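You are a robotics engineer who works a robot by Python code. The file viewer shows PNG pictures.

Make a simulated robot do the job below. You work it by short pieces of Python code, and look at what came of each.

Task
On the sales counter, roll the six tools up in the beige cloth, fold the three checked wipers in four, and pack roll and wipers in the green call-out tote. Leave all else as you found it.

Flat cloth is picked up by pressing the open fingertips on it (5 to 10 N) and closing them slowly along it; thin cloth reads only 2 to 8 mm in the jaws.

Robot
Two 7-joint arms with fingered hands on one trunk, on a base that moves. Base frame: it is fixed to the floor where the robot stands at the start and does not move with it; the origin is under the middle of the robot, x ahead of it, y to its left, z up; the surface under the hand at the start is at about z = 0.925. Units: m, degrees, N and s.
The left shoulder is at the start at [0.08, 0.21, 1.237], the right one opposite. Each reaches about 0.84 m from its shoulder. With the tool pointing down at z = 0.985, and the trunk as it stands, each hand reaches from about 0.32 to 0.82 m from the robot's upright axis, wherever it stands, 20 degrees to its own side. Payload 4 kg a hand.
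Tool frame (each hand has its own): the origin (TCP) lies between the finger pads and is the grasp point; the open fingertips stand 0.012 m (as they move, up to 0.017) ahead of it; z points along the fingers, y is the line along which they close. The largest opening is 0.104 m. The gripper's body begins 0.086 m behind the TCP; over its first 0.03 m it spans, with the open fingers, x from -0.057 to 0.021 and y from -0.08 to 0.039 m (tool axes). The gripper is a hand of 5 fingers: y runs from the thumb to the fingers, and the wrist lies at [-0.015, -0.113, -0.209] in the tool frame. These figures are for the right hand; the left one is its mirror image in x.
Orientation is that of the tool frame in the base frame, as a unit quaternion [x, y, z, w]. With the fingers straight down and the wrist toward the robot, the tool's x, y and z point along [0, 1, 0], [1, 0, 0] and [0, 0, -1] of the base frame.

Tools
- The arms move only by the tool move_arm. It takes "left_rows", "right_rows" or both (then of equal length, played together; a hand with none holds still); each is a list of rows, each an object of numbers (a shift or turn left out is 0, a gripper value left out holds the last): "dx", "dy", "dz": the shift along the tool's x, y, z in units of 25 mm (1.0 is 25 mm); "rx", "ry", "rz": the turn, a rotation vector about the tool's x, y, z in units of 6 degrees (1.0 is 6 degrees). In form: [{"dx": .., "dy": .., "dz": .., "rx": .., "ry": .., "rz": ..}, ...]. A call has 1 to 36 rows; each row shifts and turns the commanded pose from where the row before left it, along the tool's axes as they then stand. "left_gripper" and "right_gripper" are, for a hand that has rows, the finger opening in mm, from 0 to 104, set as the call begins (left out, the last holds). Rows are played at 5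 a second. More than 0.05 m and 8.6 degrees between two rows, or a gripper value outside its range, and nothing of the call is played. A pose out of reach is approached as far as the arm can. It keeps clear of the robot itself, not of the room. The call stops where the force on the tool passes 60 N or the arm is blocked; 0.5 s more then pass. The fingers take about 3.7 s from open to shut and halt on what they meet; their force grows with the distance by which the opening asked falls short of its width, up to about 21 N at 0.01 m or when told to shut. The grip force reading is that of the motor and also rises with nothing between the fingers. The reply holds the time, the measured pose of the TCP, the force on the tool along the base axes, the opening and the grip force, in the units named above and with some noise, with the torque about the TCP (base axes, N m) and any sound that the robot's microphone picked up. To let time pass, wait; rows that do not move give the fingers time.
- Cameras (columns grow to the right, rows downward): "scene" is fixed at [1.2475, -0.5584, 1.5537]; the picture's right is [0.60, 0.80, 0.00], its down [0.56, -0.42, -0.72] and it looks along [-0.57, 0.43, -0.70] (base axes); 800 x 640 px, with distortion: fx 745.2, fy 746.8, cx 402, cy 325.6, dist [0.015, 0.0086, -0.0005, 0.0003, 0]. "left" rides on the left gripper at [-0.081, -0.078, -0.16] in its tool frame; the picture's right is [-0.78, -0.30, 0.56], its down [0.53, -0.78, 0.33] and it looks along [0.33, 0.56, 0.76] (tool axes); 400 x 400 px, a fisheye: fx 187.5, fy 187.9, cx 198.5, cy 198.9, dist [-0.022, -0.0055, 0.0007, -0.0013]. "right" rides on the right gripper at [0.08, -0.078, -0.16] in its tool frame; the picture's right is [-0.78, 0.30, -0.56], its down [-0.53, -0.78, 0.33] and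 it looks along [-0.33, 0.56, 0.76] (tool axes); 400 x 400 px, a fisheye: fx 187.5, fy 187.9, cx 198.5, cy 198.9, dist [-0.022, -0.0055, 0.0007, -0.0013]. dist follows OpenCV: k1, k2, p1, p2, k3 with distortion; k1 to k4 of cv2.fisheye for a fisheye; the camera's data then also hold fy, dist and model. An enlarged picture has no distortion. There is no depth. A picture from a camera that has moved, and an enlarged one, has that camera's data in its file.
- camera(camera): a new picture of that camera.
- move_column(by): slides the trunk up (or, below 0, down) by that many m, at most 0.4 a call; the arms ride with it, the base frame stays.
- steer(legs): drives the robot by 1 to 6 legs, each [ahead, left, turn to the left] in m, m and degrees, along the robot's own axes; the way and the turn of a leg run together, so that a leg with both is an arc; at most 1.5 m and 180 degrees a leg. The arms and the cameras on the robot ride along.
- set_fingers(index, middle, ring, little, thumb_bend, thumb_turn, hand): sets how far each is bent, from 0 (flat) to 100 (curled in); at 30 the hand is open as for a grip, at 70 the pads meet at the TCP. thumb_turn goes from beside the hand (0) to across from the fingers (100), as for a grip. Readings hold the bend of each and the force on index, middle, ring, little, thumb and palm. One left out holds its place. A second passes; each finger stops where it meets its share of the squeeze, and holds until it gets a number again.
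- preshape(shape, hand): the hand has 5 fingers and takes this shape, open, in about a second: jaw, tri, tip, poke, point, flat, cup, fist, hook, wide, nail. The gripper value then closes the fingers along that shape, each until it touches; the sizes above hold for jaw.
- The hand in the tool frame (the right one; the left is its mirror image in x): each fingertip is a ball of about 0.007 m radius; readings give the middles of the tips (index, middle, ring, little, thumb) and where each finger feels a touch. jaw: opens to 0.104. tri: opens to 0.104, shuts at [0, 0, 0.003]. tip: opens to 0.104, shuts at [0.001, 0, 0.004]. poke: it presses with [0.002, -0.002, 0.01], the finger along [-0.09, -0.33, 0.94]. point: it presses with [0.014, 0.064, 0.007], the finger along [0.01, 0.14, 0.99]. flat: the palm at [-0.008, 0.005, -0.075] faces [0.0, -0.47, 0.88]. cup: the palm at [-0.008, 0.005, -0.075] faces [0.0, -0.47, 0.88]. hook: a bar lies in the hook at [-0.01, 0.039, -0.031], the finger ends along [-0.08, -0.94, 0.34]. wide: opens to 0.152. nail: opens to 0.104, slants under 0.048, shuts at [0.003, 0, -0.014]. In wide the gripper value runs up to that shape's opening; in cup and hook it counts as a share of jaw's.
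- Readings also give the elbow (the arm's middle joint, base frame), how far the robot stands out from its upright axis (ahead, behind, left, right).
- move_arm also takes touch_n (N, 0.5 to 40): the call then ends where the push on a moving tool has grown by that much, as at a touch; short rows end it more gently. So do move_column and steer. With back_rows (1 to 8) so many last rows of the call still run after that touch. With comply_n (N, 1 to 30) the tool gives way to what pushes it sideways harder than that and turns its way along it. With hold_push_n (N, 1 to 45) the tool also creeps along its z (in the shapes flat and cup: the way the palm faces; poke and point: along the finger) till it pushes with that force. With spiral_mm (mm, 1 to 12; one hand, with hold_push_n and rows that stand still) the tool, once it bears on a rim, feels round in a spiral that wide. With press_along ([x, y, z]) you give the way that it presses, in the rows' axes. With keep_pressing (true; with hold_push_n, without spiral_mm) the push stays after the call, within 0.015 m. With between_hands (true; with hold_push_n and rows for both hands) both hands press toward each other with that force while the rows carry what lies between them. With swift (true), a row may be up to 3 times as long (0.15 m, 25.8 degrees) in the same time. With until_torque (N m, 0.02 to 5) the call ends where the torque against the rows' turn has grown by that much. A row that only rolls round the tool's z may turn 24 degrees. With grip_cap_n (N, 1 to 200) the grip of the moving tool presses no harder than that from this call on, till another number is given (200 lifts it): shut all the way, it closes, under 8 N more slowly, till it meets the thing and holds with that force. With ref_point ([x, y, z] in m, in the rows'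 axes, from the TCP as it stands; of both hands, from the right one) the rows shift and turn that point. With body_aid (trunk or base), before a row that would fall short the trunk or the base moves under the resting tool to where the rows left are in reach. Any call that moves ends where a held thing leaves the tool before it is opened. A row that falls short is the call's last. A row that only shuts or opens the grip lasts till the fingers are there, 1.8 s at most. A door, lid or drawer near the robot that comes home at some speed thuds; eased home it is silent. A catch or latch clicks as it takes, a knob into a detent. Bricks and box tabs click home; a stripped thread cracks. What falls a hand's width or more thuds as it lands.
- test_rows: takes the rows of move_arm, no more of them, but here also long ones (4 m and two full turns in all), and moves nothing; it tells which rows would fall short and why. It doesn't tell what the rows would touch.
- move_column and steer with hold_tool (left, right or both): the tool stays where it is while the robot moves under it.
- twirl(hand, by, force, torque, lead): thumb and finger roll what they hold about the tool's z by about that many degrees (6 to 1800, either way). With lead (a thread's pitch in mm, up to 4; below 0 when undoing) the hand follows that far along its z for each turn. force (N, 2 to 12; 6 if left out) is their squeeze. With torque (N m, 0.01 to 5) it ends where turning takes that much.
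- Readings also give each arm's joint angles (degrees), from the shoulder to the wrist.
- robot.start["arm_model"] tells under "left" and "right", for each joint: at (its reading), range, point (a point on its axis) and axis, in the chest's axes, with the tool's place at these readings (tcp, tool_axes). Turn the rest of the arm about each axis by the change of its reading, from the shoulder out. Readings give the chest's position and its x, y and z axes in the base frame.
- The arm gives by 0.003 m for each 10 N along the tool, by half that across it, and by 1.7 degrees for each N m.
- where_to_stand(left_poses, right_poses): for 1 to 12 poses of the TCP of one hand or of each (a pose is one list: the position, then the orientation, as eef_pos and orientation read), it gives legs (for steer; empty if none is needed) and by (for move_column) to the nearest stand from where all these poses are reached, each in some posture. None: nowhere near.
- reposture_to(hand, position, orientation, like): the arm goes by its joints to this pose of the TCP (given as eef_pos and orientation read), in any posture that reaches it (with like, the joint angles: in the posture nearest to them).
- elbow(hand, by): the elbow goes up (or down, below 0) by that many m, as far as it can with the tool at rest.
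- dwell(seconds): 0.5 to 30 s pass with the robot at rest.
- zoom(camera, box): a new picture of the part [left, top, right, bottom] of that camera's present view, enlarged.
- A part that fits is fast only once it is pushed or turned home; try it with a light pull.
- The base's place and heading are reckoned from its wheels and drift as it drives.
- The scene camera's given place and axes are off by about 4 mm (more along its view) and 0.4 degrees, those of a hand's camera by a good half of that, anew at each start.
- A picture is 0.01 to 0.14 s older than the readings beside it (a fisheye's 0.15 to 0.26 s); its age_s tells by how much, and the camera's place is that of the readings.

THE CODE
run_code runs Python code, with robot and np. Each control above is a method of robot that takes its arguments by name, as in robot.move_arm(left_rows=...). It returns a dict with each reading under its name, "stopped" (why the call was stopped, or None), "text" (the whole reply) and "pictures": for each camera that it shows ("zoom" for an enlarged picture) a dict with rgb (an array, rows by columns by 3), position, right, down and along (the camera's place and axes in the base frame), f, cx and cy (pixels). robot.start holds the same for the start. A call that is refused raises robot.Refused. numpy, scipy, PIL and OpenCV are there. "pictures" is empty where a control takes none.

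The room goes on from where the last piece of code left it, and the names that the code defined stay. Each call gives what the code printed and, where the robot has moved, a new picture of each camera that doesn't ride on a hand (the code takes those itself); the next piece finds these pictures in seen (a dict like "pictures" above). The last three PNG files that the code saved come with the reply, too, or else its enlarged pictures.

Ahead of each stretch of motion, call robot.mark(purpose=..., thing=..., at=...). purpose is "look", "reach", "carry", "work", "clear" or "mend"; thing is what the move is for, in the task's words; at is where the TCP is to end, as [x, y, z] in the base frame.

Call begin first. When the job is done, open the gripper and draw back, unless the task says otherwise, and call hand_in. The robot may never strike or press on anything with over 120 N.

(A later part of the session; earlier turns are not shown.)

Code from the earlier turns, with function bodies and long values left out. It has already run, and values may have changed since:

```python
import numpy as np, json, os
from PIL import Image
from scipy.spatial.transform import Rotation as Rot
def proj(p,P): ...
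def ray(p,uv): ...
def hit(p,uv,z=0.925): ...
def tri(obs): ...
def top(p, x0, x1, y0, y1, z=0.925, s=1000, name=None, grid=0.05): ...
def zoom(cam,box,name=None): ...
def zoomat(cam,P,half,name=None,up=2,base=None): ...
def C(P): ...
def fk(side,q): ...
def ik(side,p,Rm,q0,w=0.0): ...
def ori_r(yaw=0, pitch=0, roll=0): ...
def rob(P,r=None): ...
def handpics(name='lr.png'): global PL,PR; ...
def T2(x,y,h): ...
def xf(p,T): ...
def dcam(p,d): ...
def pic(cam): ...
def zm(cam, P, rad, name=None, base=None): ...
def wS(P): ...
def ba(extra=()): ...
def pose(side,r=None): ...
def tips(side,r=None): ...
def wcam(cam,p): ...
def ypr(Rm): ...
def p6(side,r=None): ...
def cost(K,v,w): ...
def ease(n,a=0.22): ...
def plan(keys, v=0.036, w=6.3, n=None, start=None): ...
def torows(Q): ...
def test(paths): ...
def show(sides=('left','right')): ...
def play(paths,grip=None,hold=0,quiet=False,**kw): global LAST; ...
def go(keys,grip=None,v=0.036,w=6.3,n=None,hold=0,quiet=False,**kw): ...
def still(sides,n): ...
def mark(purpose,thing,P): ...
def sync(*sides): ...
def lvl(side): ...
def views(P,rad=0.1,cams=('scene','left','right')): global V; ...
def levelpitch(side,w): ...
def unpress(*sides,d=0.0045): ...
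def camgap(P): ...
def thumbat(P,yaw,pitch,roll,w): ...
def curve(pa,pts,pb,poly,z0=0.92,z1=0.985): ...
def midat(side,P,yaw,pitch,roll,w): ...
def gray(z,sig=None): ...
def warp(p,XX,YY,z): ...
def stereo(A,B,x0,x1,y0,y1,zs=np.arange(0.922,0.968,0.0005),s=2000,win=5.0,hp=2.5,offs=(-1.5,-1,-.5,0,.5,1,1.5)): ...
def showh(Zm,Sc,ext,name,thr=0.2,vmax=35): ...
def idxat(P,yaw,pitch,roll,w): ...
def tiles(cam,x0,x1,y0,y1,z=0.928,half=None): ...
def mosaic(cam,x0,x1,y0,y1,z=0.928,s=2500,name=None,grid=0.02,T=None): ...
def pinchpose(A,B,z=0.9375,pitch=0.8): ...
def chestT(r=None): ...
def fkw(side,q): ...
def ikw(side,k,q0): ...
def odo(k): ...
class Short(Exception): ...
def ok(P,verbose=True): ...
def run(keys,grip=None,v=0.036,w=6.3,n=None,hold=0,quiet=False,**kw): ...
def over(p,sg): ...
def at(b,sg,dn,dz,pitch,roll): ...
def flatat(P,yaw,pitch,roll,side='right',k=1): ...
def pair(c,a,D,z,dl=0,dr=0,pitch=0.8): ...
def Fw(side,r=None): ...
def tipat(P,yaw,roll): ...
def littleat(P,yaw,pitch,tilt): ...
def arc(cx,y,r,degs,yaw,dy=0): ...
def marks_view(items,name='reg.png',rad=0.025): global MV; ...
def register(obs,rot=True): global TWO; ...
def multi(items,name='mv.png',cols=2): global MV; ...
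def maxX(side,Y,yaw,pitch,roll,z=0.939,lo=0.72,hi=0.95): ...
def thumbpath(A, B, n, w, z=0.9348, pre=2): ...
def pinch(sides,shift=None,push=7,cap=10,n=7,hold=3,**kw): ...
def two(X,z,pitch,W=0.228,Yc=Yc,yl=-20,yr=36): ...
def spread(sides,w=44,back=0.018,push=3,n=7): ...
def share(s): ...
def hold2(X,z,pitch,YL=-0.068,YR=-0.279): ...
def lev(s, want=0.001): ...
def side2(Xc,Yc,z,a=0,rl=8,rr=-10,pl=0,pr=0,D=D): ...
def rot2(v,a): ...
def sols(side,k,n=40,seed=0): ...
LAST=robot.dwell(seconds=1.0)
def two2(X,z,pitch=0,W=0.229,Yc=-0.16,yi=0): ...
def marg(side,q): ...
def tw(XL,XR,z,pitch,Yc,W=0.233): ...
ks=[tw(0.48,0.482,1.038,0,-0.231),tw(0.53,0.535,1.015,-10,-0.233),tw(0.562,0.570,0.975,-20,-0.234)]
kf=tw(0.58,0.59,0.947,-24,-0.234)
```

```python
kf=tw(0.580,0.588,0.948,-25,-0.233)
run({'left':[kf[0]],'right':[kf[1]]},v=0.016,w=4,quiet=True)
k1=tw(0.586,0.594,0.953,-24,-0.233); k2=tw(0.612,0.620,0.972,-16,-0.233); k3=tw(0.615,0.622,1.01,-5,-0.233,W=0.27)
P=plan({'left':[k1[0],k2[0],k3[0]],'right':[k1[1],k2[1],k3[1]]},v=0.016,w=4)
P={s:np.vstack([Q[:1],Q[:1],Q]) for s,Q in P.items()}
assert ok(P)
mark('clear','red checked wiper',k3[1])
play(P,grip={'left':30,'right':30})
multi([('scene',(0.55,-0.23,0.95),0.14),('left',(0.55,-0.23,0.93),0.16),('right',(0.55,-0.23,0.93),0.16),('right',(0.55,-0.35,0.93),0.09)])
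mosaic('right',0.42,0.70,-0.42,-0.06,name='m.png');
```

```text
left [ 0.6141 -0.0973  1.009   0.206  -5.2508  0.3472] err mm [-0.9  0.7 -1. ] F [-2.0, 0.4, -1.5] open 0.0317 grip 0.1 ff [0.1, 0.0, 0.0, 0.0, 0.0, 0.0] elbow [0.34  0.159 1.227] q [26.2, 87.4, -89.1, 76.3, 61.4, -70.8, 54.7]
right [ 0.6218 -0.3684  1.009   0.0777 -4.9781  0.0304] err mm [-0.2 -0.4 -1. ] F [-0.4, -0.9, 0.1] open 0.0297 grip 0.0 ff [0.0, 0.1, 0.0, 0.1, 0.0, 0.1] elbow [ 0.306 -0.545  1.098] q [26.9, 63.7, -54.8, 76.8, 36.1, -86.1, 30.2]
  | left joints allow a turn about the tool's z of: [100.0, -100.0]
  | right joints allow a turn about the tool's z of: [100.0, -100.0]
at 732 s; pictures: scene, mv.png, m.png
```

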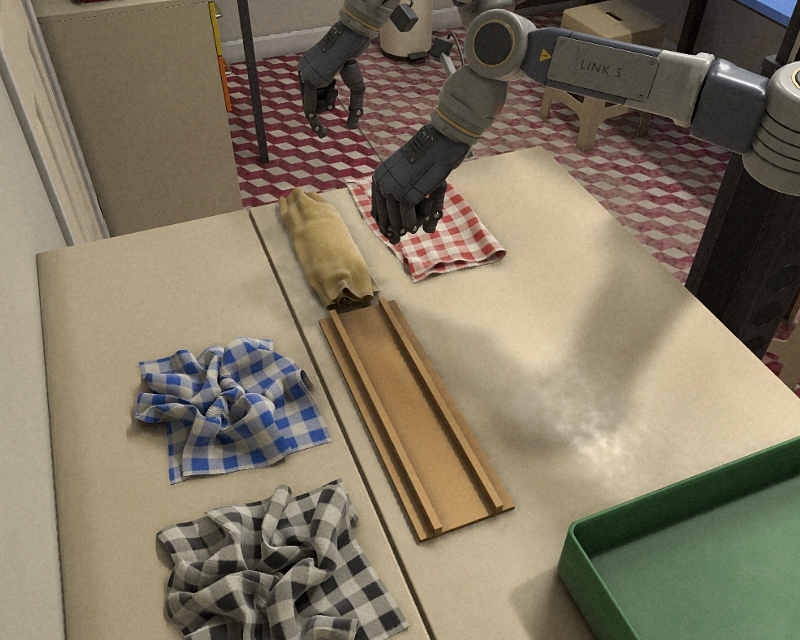

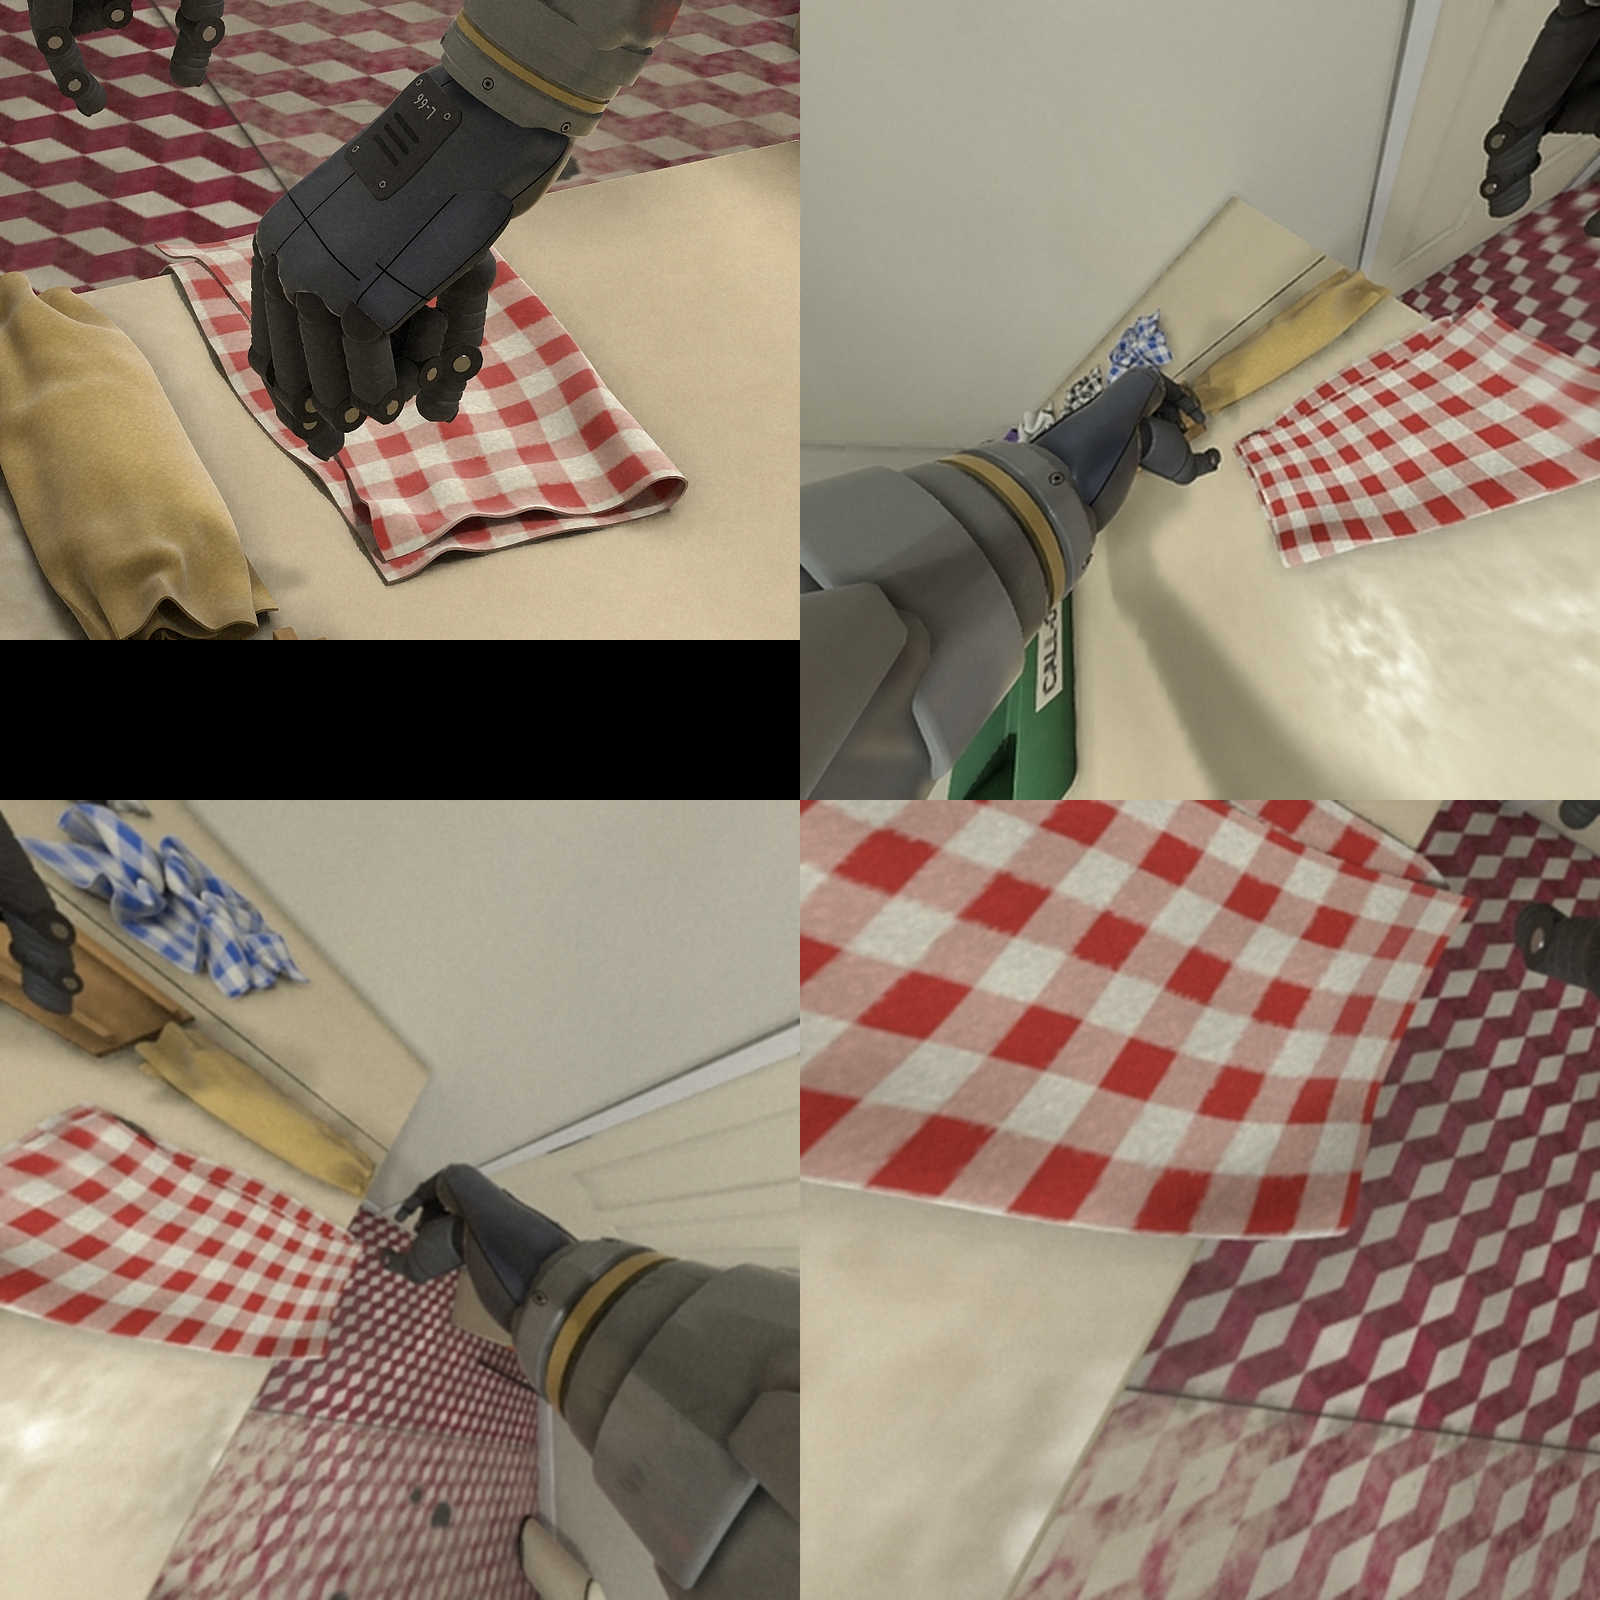

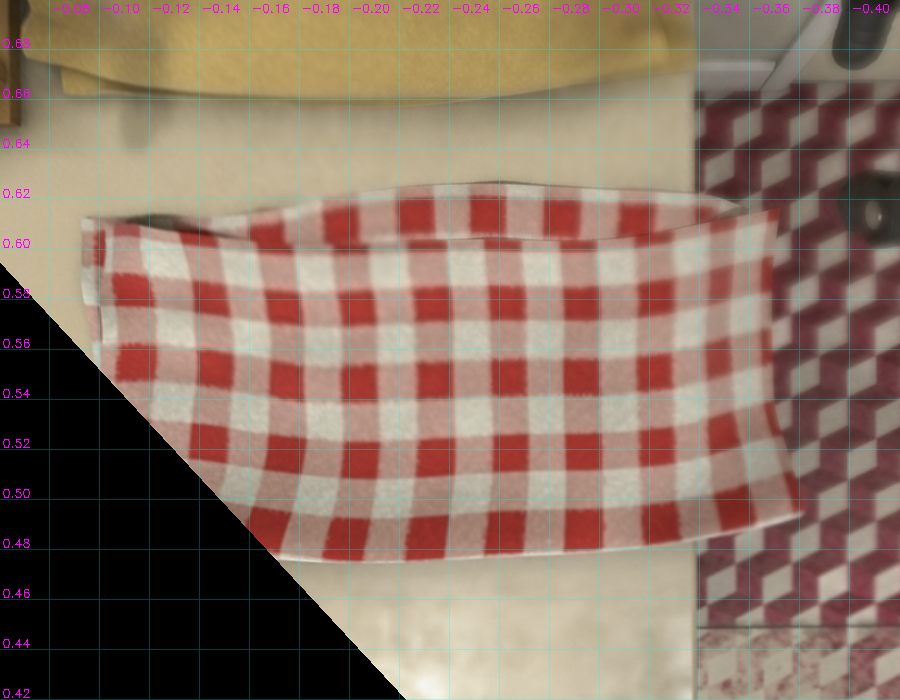

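```python
a=pic('right'); b=pic('left')
Image.fromarray(np.hstack([a['rgb'],b['rgb']])).resize((1600,800),Image.LANCZOS).save('h.png')
keysR=[[0.60,-0.41,1.005,15,15,0],[0.555,-0.44,0.96,42,50,0],[0.53,-0.415,0.912,58,80,0]]
P=plan({'right':keysR}); print(len(P['right']),ok(P))
def track(side,Q,q=None):
    q=np.array(LAST[side+'_joint angles']) if q is None else q
    for k in Q:
        q,e=ikw(side,k,q); pts=fkw(side,q)[2]
        print(np.round(k,3),'e',round(e,2),'q',np.round(q),'elb',np.round(pts[3],2),'wr',np.round(pts[5],2))
    return q
q=track('right',P['right'][::2])
print(robot.test_rows(right_rows=torows(P['right']))['text'])
```

```text
21 True
[ 0.622 -0.368  1.01   0.    -5.     0.   ] e 0.0 q [ 27.  64. -55.  76.  36. -86.  30.] elb [ 0.31 -0.54  1.1 ] wr [ 0.53 -0.38  1.23]
[ 0.618 -0.377  1.01   2.569 -1.544  0.   ] e 0.0 q [ 30.  61. -55.  80.  36. -83.  27.] elb [ 0.29 -0.55  1.09] wr [ 0.51 -0.4   1.22]
[ 0.61  -0.395  1.008  8.519  6.416  0.   ] e 0.0 q [ 39.  55. -57.  89.  35. -75.  19.] elb [ 0.25 -0.57  1.06] wr [ 0.48 -0.43  1.2 ]
[ 0.598 -0.412  1.004 16.018 16.329  0.   ] e 0.0 q [ 50.  47. -58.  96.  39. -63.   5.] elb [ 0.2  -0.58  1.03] wr [ 0.44 -0.47  1.17]
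[ 0.586 -0.424  0.996 23.846 26.082  0.   ] e 0.0 q [ 60.  38. -60.  97.  52. -52. -17.] elb [ 0.15 -0.57  1.  ] wr [ 0.41 -0.52  1.13]
[ 0.572 -0.434  0.982 31.752 35.803  0.   ] e 0.0 q [ 67.  30. -57.  93.  74. -51. -48.] elb [ 0.12 -0.54  0.97] wr [ 0.4  -0.56  1.09]
[ 0.56  -0.439  0.966 39.196 45.765  0.   ] e 0.0 q [ 67.  25. -50.  84.  94. -58. -74.] elb [ 0.11 -0.52  0.96] wr [ 0.39 -0.6   1.03]
[ 0.549 -0.439  0.951 45.782 56.204  0.   ] e 0.0 q [ 64.  24. -45.  71. 111. -68. -93.] elb [ 0.11 -0.51  0.96] wr [ 0.39 -0.62  0.97]
[ 0.539 -0.431  0.934 51.789 67.075  0.   ] e 0.0 q [  57.   26.  -41.   56.  124.  -80. -107.] elb [ 0.13 -0.51  0.96] wr [ 0.4  -0.63  0.91]
[ 0.533 -0.421  0.919 56.202 76.046  0.   ] e 0.0 q [  48.   29.  -37.   39.  134.  -91. -117.] elb [ 0.16 -0.52  0.97] wr [ 0.42 -0.62  0.86]
[ 0.53  -0.415  0.912 58.    80.     0.   ] e 0.0 q [  43.   32.  -35.   30.  139.  -97. -122.] elb [ 0.18 -0.52  0.98] wr [ 0.42 -0.61  0.84]
every row is in reach
right fingertips at the last pose, as now bent (base frame): [[0.414, 0.061, 0.932], [0.37, 0.096, 0.916], [0.353, 0.091, 0.914], [0.34, 0.089, 0.914], [0.408, 0.068, 0.888]]
at 732 s; pictures: scene, h.png
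```

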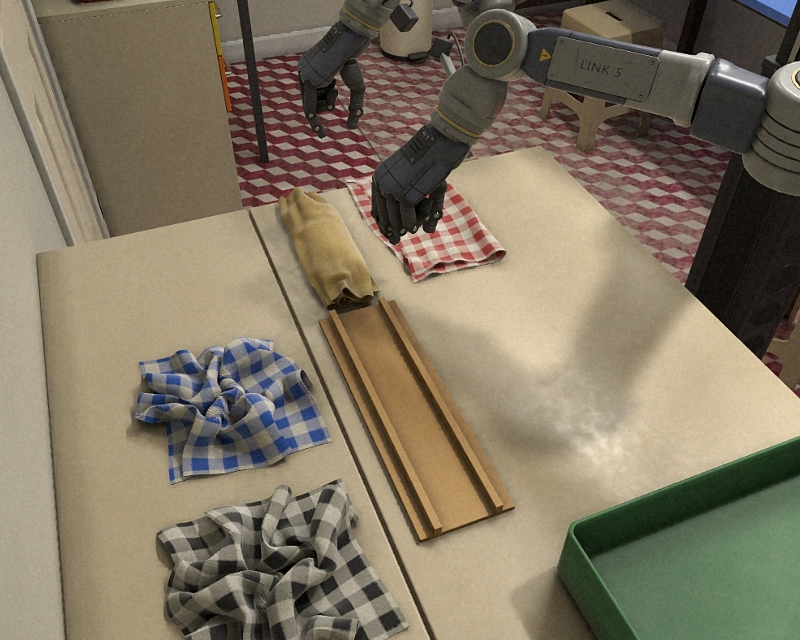

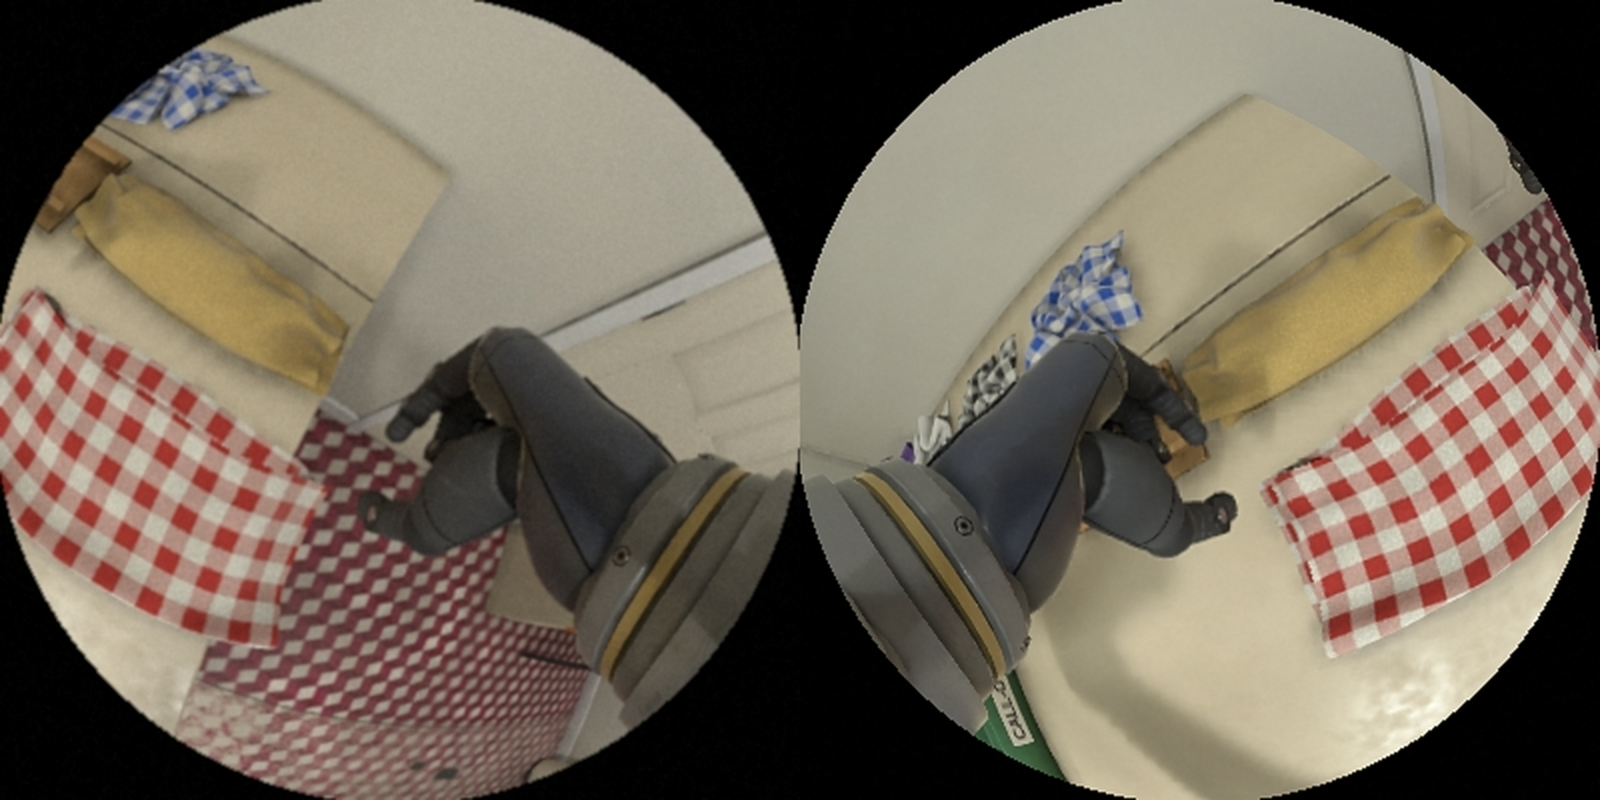

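```python
keysR=[[0.595,-0.41,1.0,15,15,0],[0.55,-0.43,0.955,38,50,0],[0.525,-0.405,0.916,52,76,0]]
keysL=[[0.58,-0.04,1.04,-10,0,0],[0.53,0.01,1.06,-25,5,0],[0.50,0.03,1.06,-35,8,0]]
mark('reach','red checked wiper',[0.555,-0.348,0.925])
run({'right':keysR,'left':keysL},grip={'right':44},hold=1)
multi([('scene',(0.55,-0.33,0.93),0.12),('left',(0.55,-0.3,0.93),0.14),('right',(0.55,-0.36,0.92),0.09)])
print(tips('right'))
```

```text
right [ 0.5245 -0.4059  0.9151 52.2649 75.769  -0.2843] err mm [-0.5 -0.9 -0.9] F [-1.8, -0.8, -1.2] open 0.0425 grip 0.0 ff [0.0, 0.0, 0.1, 0.1, 0.0, 0.0] elbow [ 0.124 -0.512  0.961] q [58.1, 24.0, -50.2, 49.0, 138.7, -83.3, -119.6]
left [  0.4998   0.0303   1.0603 -34.9201   7.3484   0.53  ] err mm [-0.2  0.3  0.3] F [-1.3, -1.3, 1.2] open 0.0317 grip 0.0 ff [0.0, 0.0, 0.1, 0.1, 0.1, 0.0] elbow [0.154 0.297 1.196] q [71.8, 82.2, -80.9, 105.7, 86.0, -56.3, -2.4]
  | left joints allow a turn about the tool's z of: [170.0, -160.0]
  | right joints allow a turn about the tool's z of: [260.0, -70.0]
[[ 0.5307 -0.3972  0.9417]
 [ 0.5033 -0.4478  0.9229]
 [ 0.5106 -0.4643  0.9224]
 [ 0.515  -0.4775  0.9218]
 [ 0.5212 -0.4095  0.8851]]
at 737 s; pictures: scene, mv.png
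```

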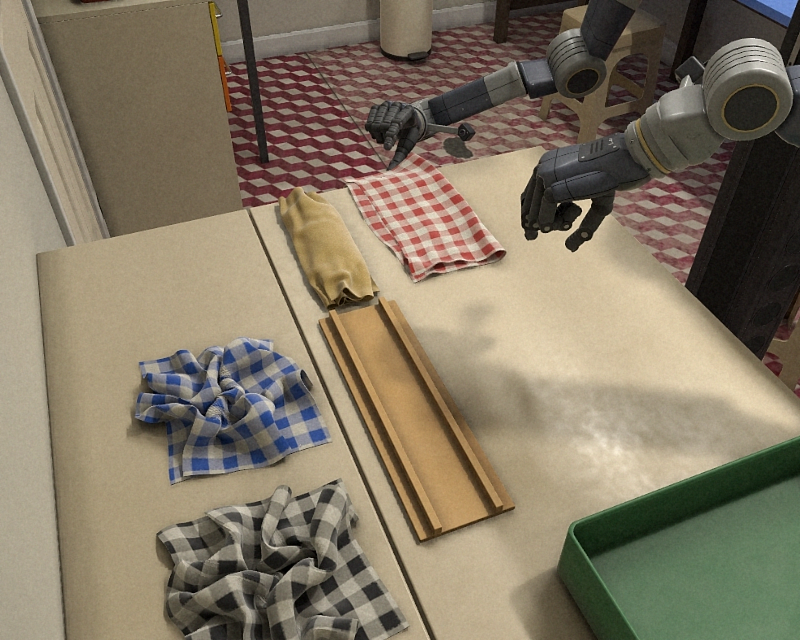

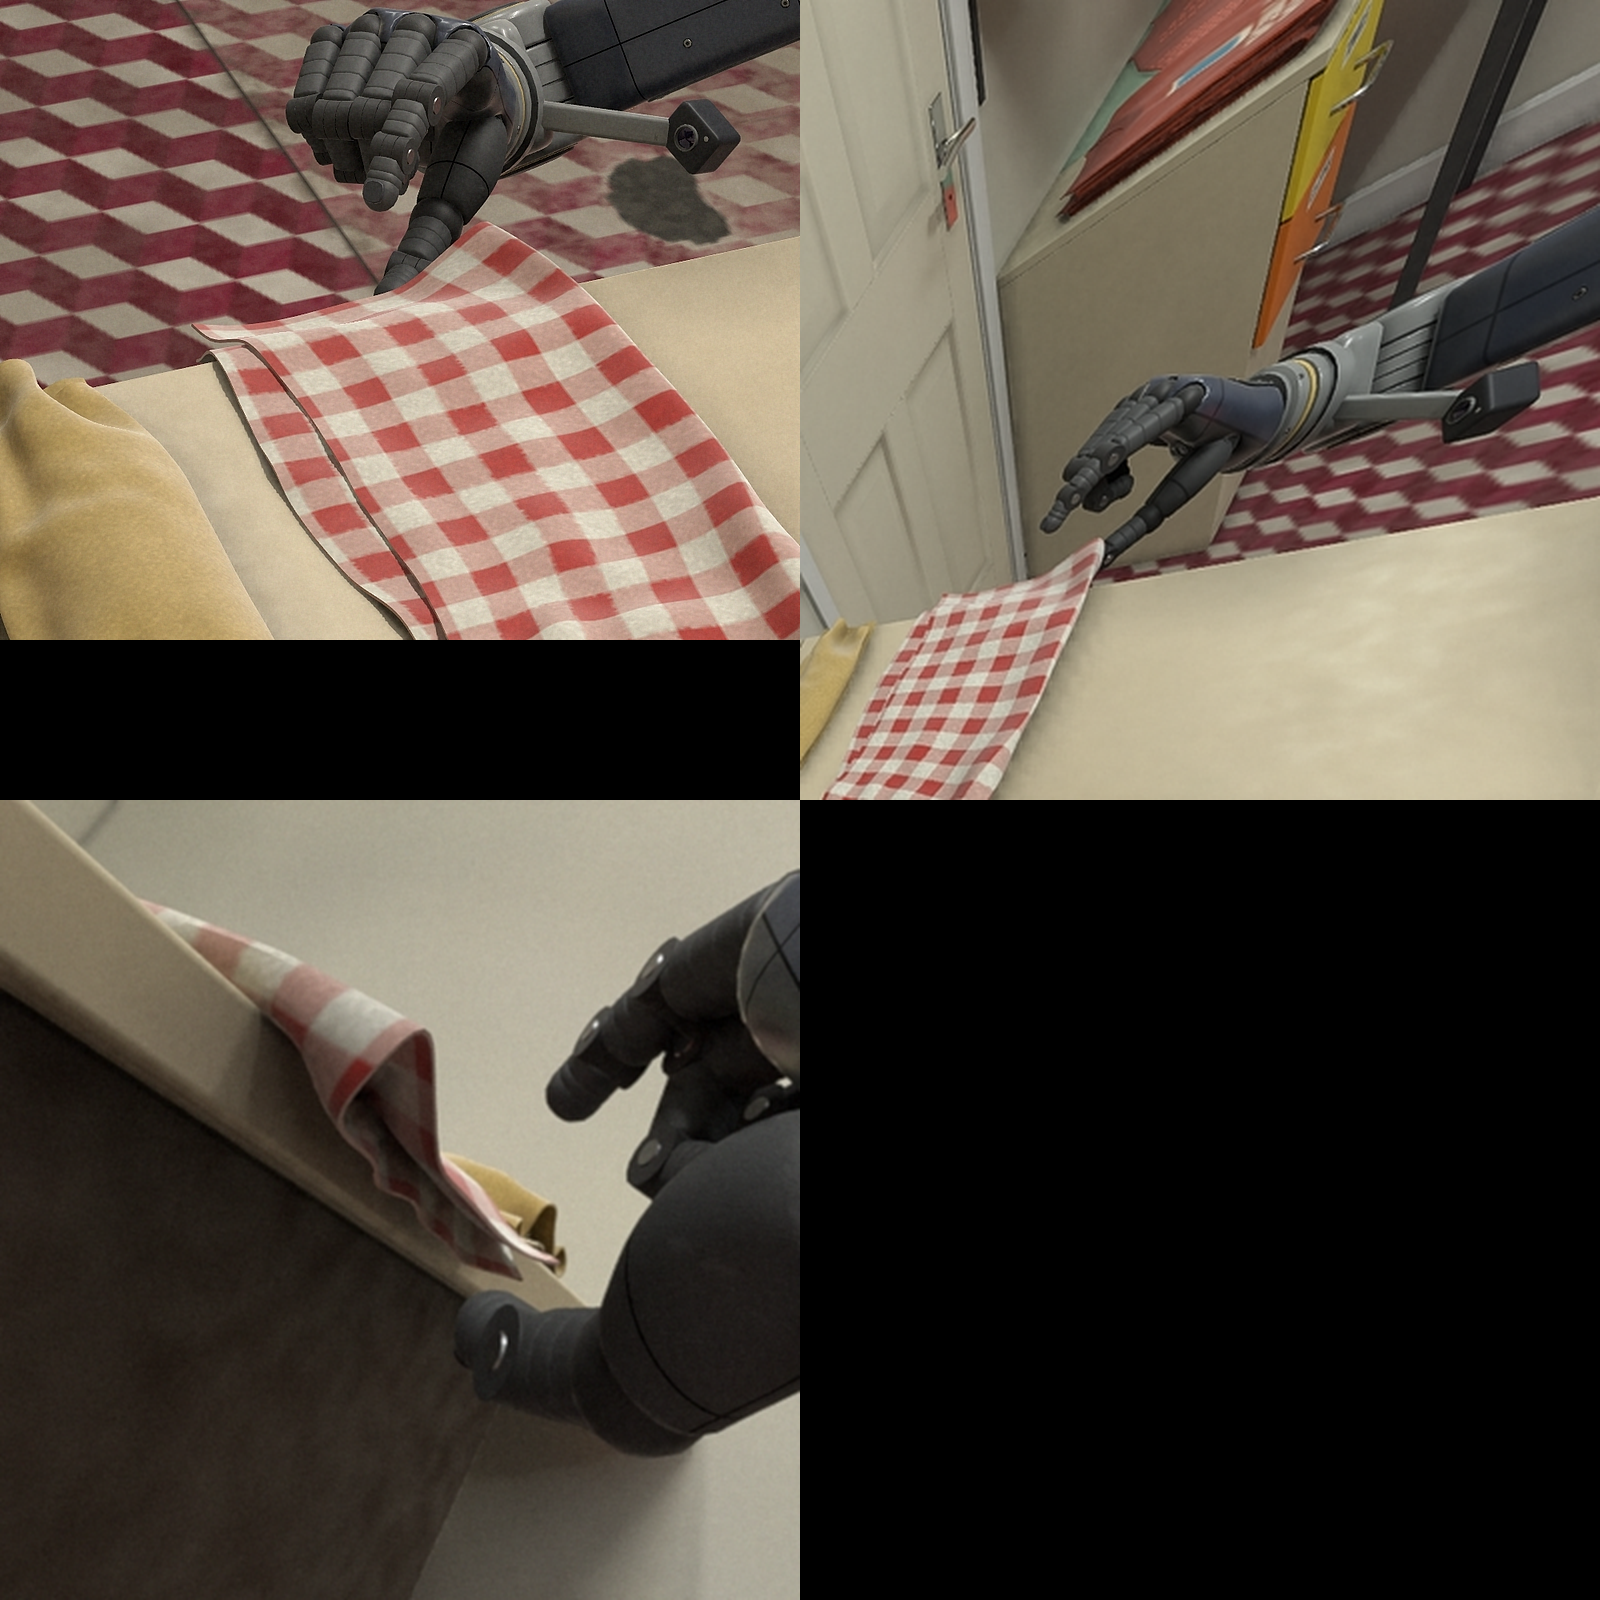

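```python
def hitax(p,uv,ax,val):
    d=ray(p,uv); t=(val-p['position'][ax])/d[ax]; return p['position']+t*d
p=MV[2]
for uv in [(345,1110),(340,1130),(380,1185),(415,1205),(425,1235),(465,1268),(520,1280)]:
    u=(uv[0],uv[1]-800); print('low',uv,[hitax(p,u,1,y) for y in (-0.358,-0.364,-0.37)])
for uv in [(430,1035),(437,1100),(440,1160),(480,1205),(520,1245),(556,1266)]:
    u=(uv[0],uv[1]-800); print('top',uv,[hitax(p,u,1,y) for y in (-0.368,-0.374)])
print('counter',hitax(p,(100,862-800),1,-0.337),hitax(p,(590,1305-800),1,-0.337),hitax(p,(200,1115-800),1,-0.337))
print(tri([(MV[0],(193,325)),(MV[2],(556,1266-800))]),tri([(MV[0],(483,220)),(MV[2],(430,1032-800))]))
```

```text
low (345, 1110) [array([ 0.5091, -0.358 ,  0.9142]), array([ 0.5023, -0.364 ,  0.9125]), array([ 0.4954, -0.37  ,  0.9109])]
low (340, 1130) [array([ 0.5112, -0.358 ,  0.9099]), array([ 0.5042, -0.364 ,  0.9085]), array([ 0.4973, -0.37  ,  0.907 ])]
low (380, 1185) [array([ 0.5347, -0.358 ,  0.9056]), array([ 0.5267, -0.364 ,  0.9043]), array([ 0.5187, -0.37  ,  0.903 ])]
low (415, 1205) [array([ 0.5524, -0.358 ,  0.907 ]), array([ 0.5437, -0.364 ,  0.9057]), array([ 0.5349, -0.37  ,  0.9044])]
low (425, 1235) [array([ 0.5636, -0.358 ,  0.9023]), array([ 0.5544, -0.364 ,  0.9012]), array([ 0.5451, -0.37  ,  0.9001])]
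low (465, 1268) [array([ 0.5916, -0.358 ,  0.9015]), array([ 0.5811, -0.364 ,  0.9004]), array([ 0.5706, -0.37  ,  0.8993])]
low (520, 1280) [array([ 0.6287, -0.358 ,  0.909 ]), array([ 0.6165, -0.364 ,  0.9076]), array([ 0.6043, -0.37  ,  0.9062])]
top (430, 1035) [array([ 0.5097, -0.368 ,  0.938 ]), array([ 0.5023, -0.374 ,  0.9351])]
top (437, 1100) [array([ 0.5246, -0.368 ,  0.9281]), array([ 0.5165, -0.374 ,  0.9256])]
top (440, 1160) [array([ 0.5381, -0.368 ,  0.9175]), array([ 0.5293, -0.374 ,  0.9156])]
top (480, 1205) [array([ 0.5658, -0.368 ,  0.9158]), array([ 0.5556, -0.374 ,  0.914 ])]
top (520, 1245) [array([ 0.598 , -0.368 ,  0.9149]), array([ 0.5863, -0.374 ,  0.9131])]
top (556, 1266) [array([ 0.6283, -0.368 ,  0.9178]), array([ 0.6152, -0.374 ,  0.9158])]
counter [ 0.4408 -0.337   0.9253] [ 0.7486 -0.337   0.9252] [ 0.4931 -0.337   0.8981]
(array([ 0.6164, -0.3738,  0.9165]), [0.0005658539640881541, 0.0005658539640882741]) (array([ 0.4975, -0.3777,  0.9342]), [0.00036873717307348133, 0.00036873717307372446])
at 737 s; pictures: none, as the robot has not moved
```

```python
g1=np.array([0.552,-0.353,0.917,52,76,0]); g2=np.array([0.553,-0.352,0.932,52,74,0])
mark('reach','red checked wiper',g2)
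run({'right':[g1]},v=0.014,quiet=True)
P={'right':np.array([g1+(g2-g1)*t for t in np.linspace(0,1,8)])}
play(P,grip={'right':0},hold=3,grip_cap_n=10)
multi([('scene',(0.55,-0.33,0.93),0.10),('right',(0.55,-0.35,0.925),0.07)])
print(tips('right'))
```

```text
right [ 0.5527 -0.3527  0.9307 52.2416 73.9572 -0.2613] err mm [-0.3 -0.7 -1.3] F [-3.0, -2.0, -0.4] open 0.0 grip 10.0 ff [0.1, 0.0, 0.0, 0.0, 0.0, 0.0] elbow [ 0.133 -0.504  0.96 ] q [51.4, 23.2, -50.8, 54.7, 139.5, -72.4, -119.5]
  | right joints allow a turn about the tool's z of: [80.0, -80.0]
[[ 0.5555 -0.348   0.9336]
 [ 0.5292 -0.3962  0.9414]
 [ 0.5371 -0.4139  0.9399]
 [ 0.5422 -0.4245  0.941 ]
 [ 0.5548 -0.3522  0.9212]]
at 741 s; pictures: scene, mv.png
```

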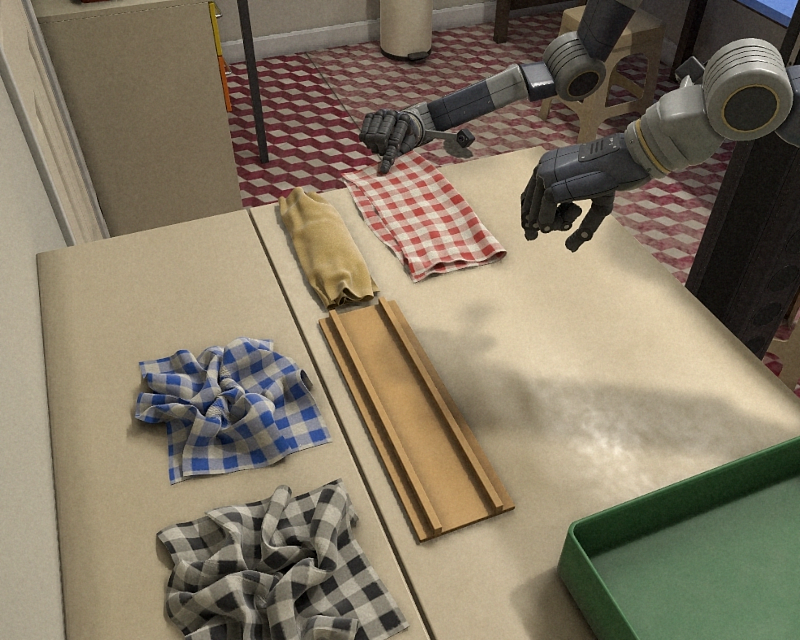

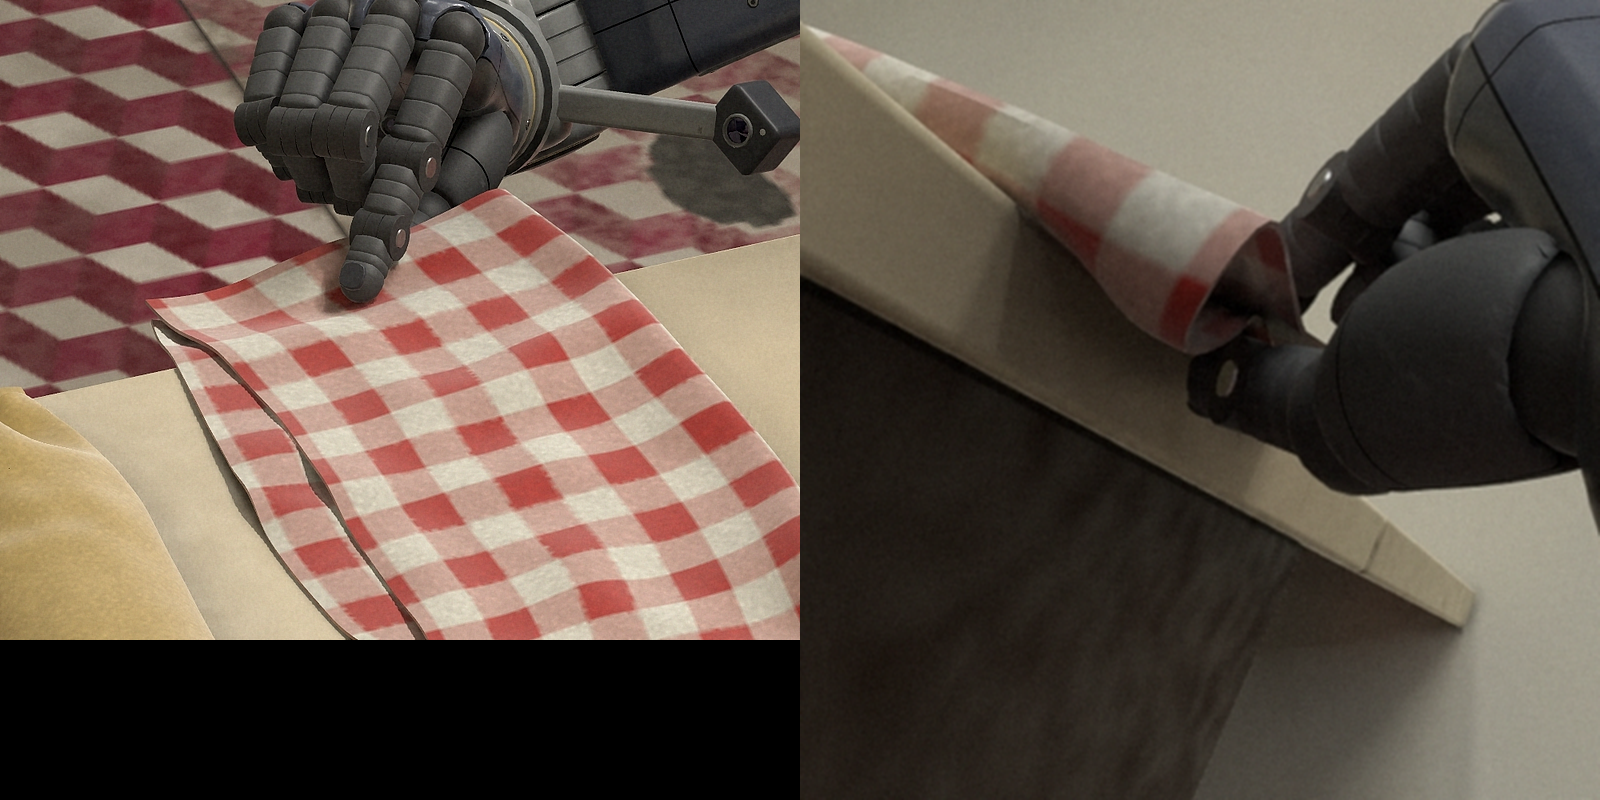

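```python
R0=ori_r(52,74,0)
def flip(X,Y,z,phi,R0=R0): return np.r_[X,Y,z,ypr(Rot.from_euler('x',-phi,degrees=True).as_matrix()@R0)]
K=[flip(0.553,-0.340,0.972,28),flip(0.552,-0.298,1.008,58),flip(0.551,-0.24,1.02,82),flip(0.549,-0.185,1.005,102),flip(0.547,-0.145,0.972,114),flip(0.546,-0.126,0.95,118)]
for k in K: print(np.round(k,3))
P=plan({'right':K},v=0.024); print(ok(P)); track('right',P['right'][::3])
mark('work','red checked wiper',K[-1])
run({'right':K[:3]},v=0.024,hold=1)
multi([('scene',(0.55,-0.24,0.96),0.14),('left',(0.55,-0.24,0.96),0.14),('right',(0.55,-0.24,0.97),0.12)])
```

```text
[  0.553  -0.34    0.972  75.217  48.312 -25.759]
[  0.552  -0.298   1.008  79.662  18.977 -33.513]
[  0.551  -0.24    1.02   80.197  -4.664 -37.712]
[  0.549  -0.185   1.005  79.265 -24.35  -41.377]
[  0.547  -0.145   0.972  77.874 -36.115 -44.125]
[  0.546  -0.126   0.95   77.197 -40.021 -45.221]
True
[ 0.553 -0.352  0.932 52.    74.     0.   ] e 0.0 q [  51.   24.  -51.   54.  140.  -72. -120.] elb [ 0.14 -0.5   0.96] wr [ 0.42 -0.54  0.88]
[ 0.553 -0.351  0.943 60.392 67.275 -8.944] e 0.0 q [  56.   24.  -54.   63.  131.  -67. -113.] elb [ 0.13 -0.51  0.96] wr [ 0.42 -0.55  0.92]
[  0.553  -0.342   0.967  73.978  51.624 -24.031] e 0.0 q [  62.   27.  -60.   78.  113.  -58. -102.] elb [ 0.12 -0.53  0.97] wr [ 0.42 -0.54  1.  ]
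[  0.553  -0.323   0.992  78.257  33.72  -30.395] e 0.0 q [ 61.  35. -66.  92.  91. -52. -83.] elb [ 0.14 -0.56  0.99] wr [ 0.42 -0.5   1.09]
[  0.552  -0.291   1.011  79.794  15.412 -34.23 ] e 0.0 q [ 50.  45. -67. 100.  65. -55. -59.] elb [ 0.2  -0.58  1.02] wr [ 0.42 -0.43  1.16]
[  0.551  -0.245   1.02   80.193  -2.891 -37.395] e 0.0 q [ 32.  56. -68. 100.  46. -67. -40.] elb [ 0.28 -0.56  1.07] wr [ 0.42 -0.33  1.2 ]
[  0.549  -0.194   1.009  79.479 -21.327 -40.762] e 0.0 q [ 13.  66. -73.  91.  38. -79. -31.] elb [ 0.34 -0.49  1.12] wr [ 0.42 -0.22  1.21]
[  0.547  -0.145   0.972  77.861 -36.197 -44.146] e 0.0 q [ -5.  70. -78.  74.  33. -85. -30.] elb [ 0.36 -0.41  1.13] wr [ 0.42 -0.11  1.17]
[  0.546  -0.126   0.95   77.197 -40.021 -45.221] e 0.0 q [-11.  69. -79.  67.  32. -84. -29.] elb [ 0.36 -0.38  1.13] wr [ 0.41 -0.08  1.14]
right [  0.5506  -0.2398   1.0182  80.1997  -4.8762 -37.8494] err mm [-0.4  0.2 -1.8] F [-0.3, -1.8, -2.0] open 0.0 grip 10.3 ff [0.1, 0.1, 0.0, 0.0, 0.1, 0.0] elbow [ 0.292 -0.574  1.107] q [33.1, 64.4, -76.0, 100.7, 47.9, -63.3, -32.5]
  | right joints allow a turn about the tool's z of: [240.0, -180.0]
at 745 s; pictures: scene, mv.png
```

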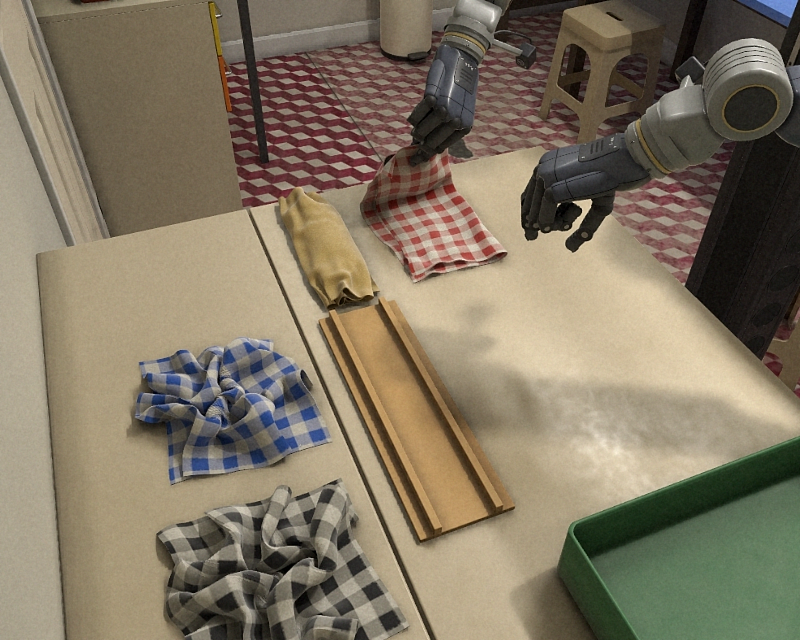

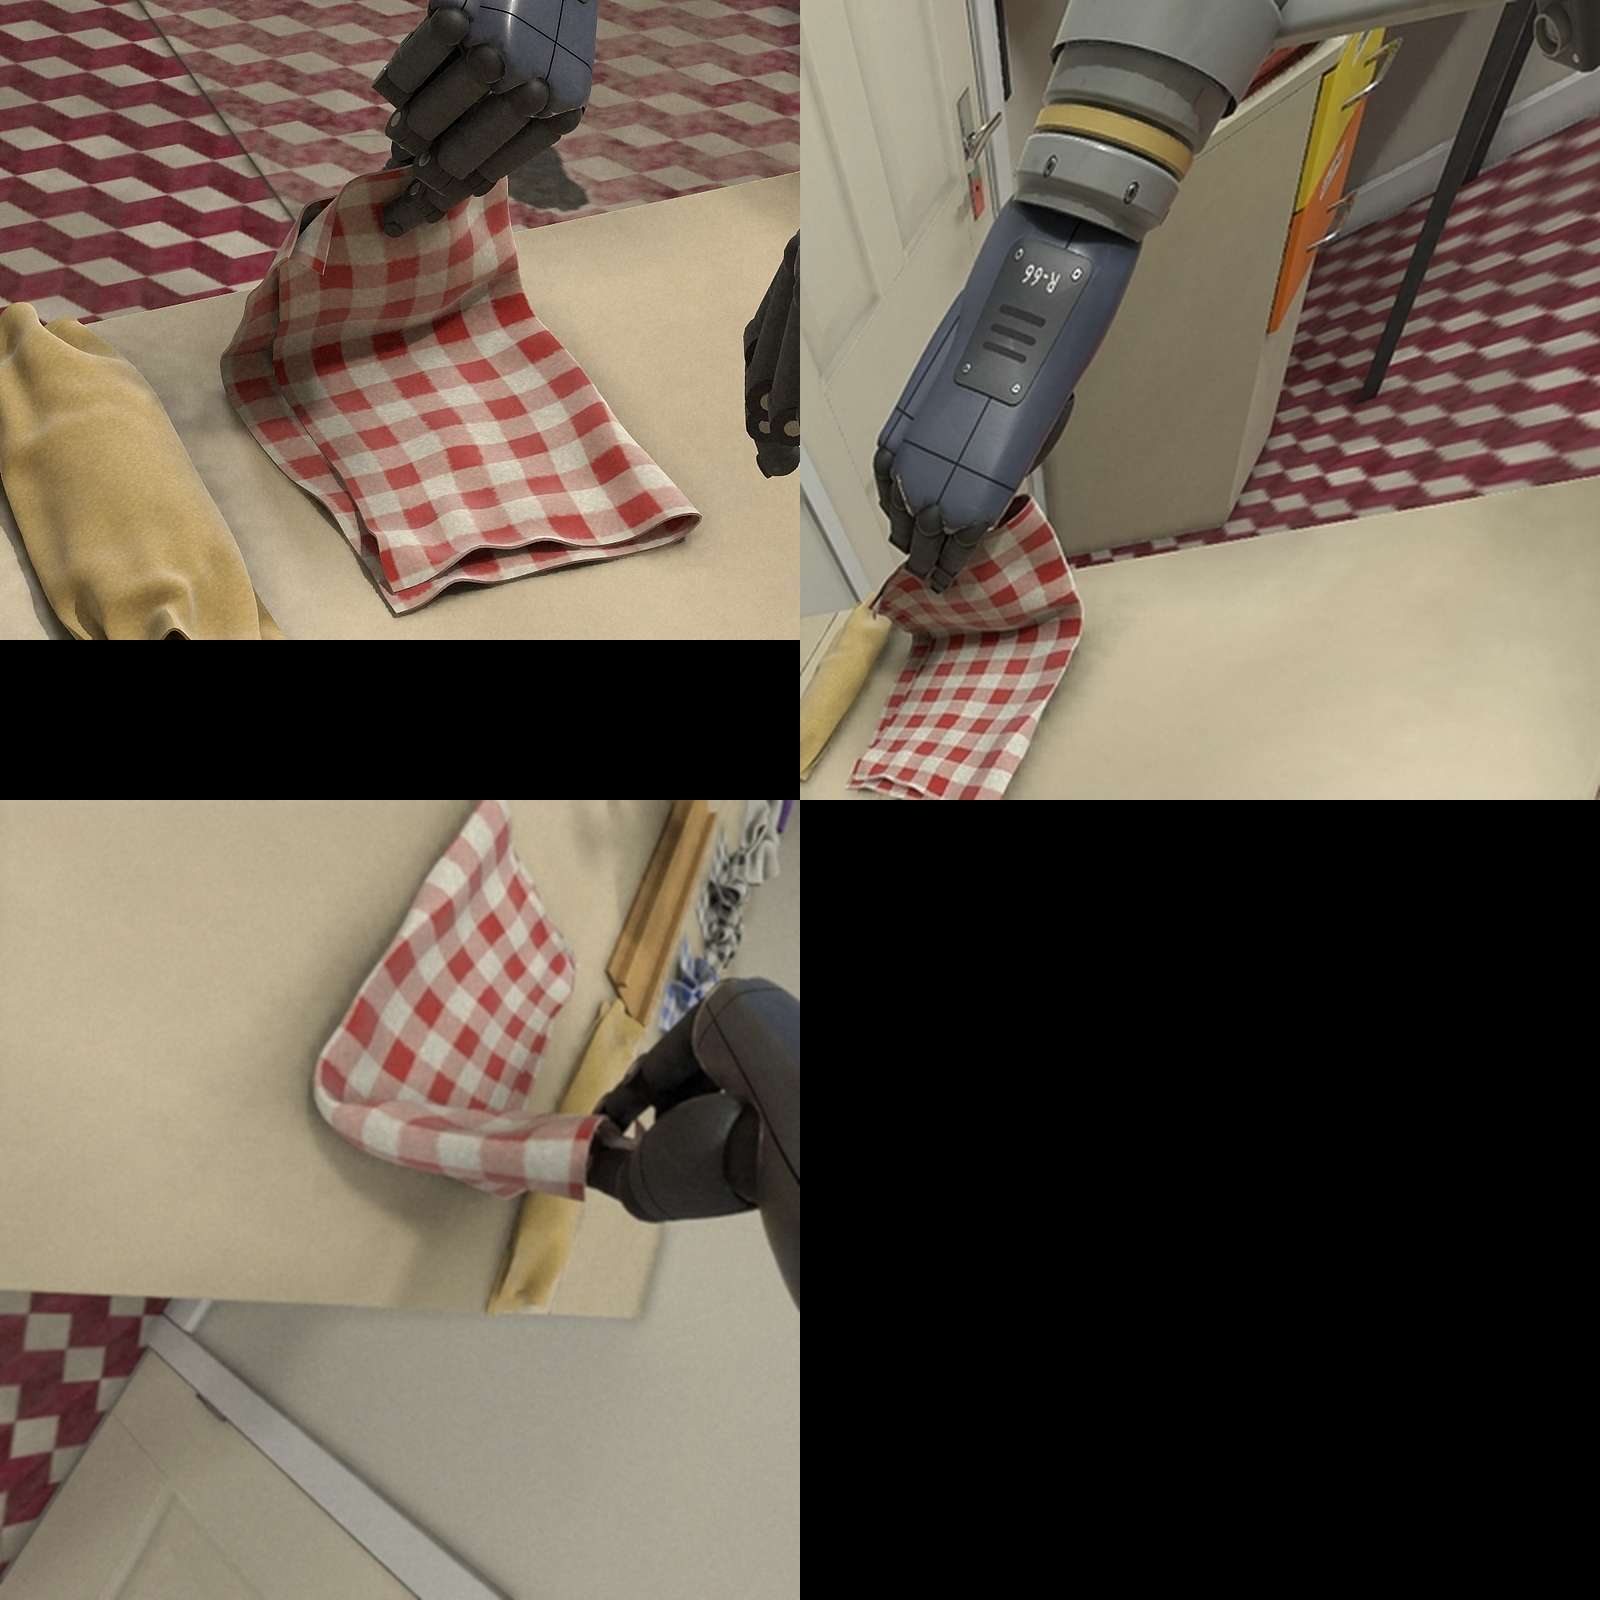

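```python
print(tri([(MV[0],(323,273)),(MV[1],(878-800,617))]))
K=[flip(0.550,-0.205,1.012,66),flip(0.549,-0.168,0.988,58)]
run({'right':K},v=0.02,w=5,hold=1)
multi([('scene',(0.55,-0.2,0.96),0.12),('left',(0.55,-0.2,0.96),0.12),('right',(0.55,-0.2,0.96),0.12)])
```

```text
(array([ 0.5961, -0.2118,  1.0116]), [0.0005839993787116304, 0.0005839993787115133])
right [  0.5486  -0.1671   0.9859  79.6423  18.6629 -33.7876] err mm [-0.4  0.9 -2.1] F [-1.8, -2.2, -0.3] open 0.0 grip 10.5 ff [0.0, 0.1, 0.0, 0.0, 0.1, 0.0] elbow [ 0.249 -0.548  1.035] q [33.6, 47.3, -76.3, 96.7, 45.0, -40.3, -33.1]
  | right joints allow a turn about the tool's z of: [250.0, -200.0]
at 747 s; pictures: scene, mv.png
```

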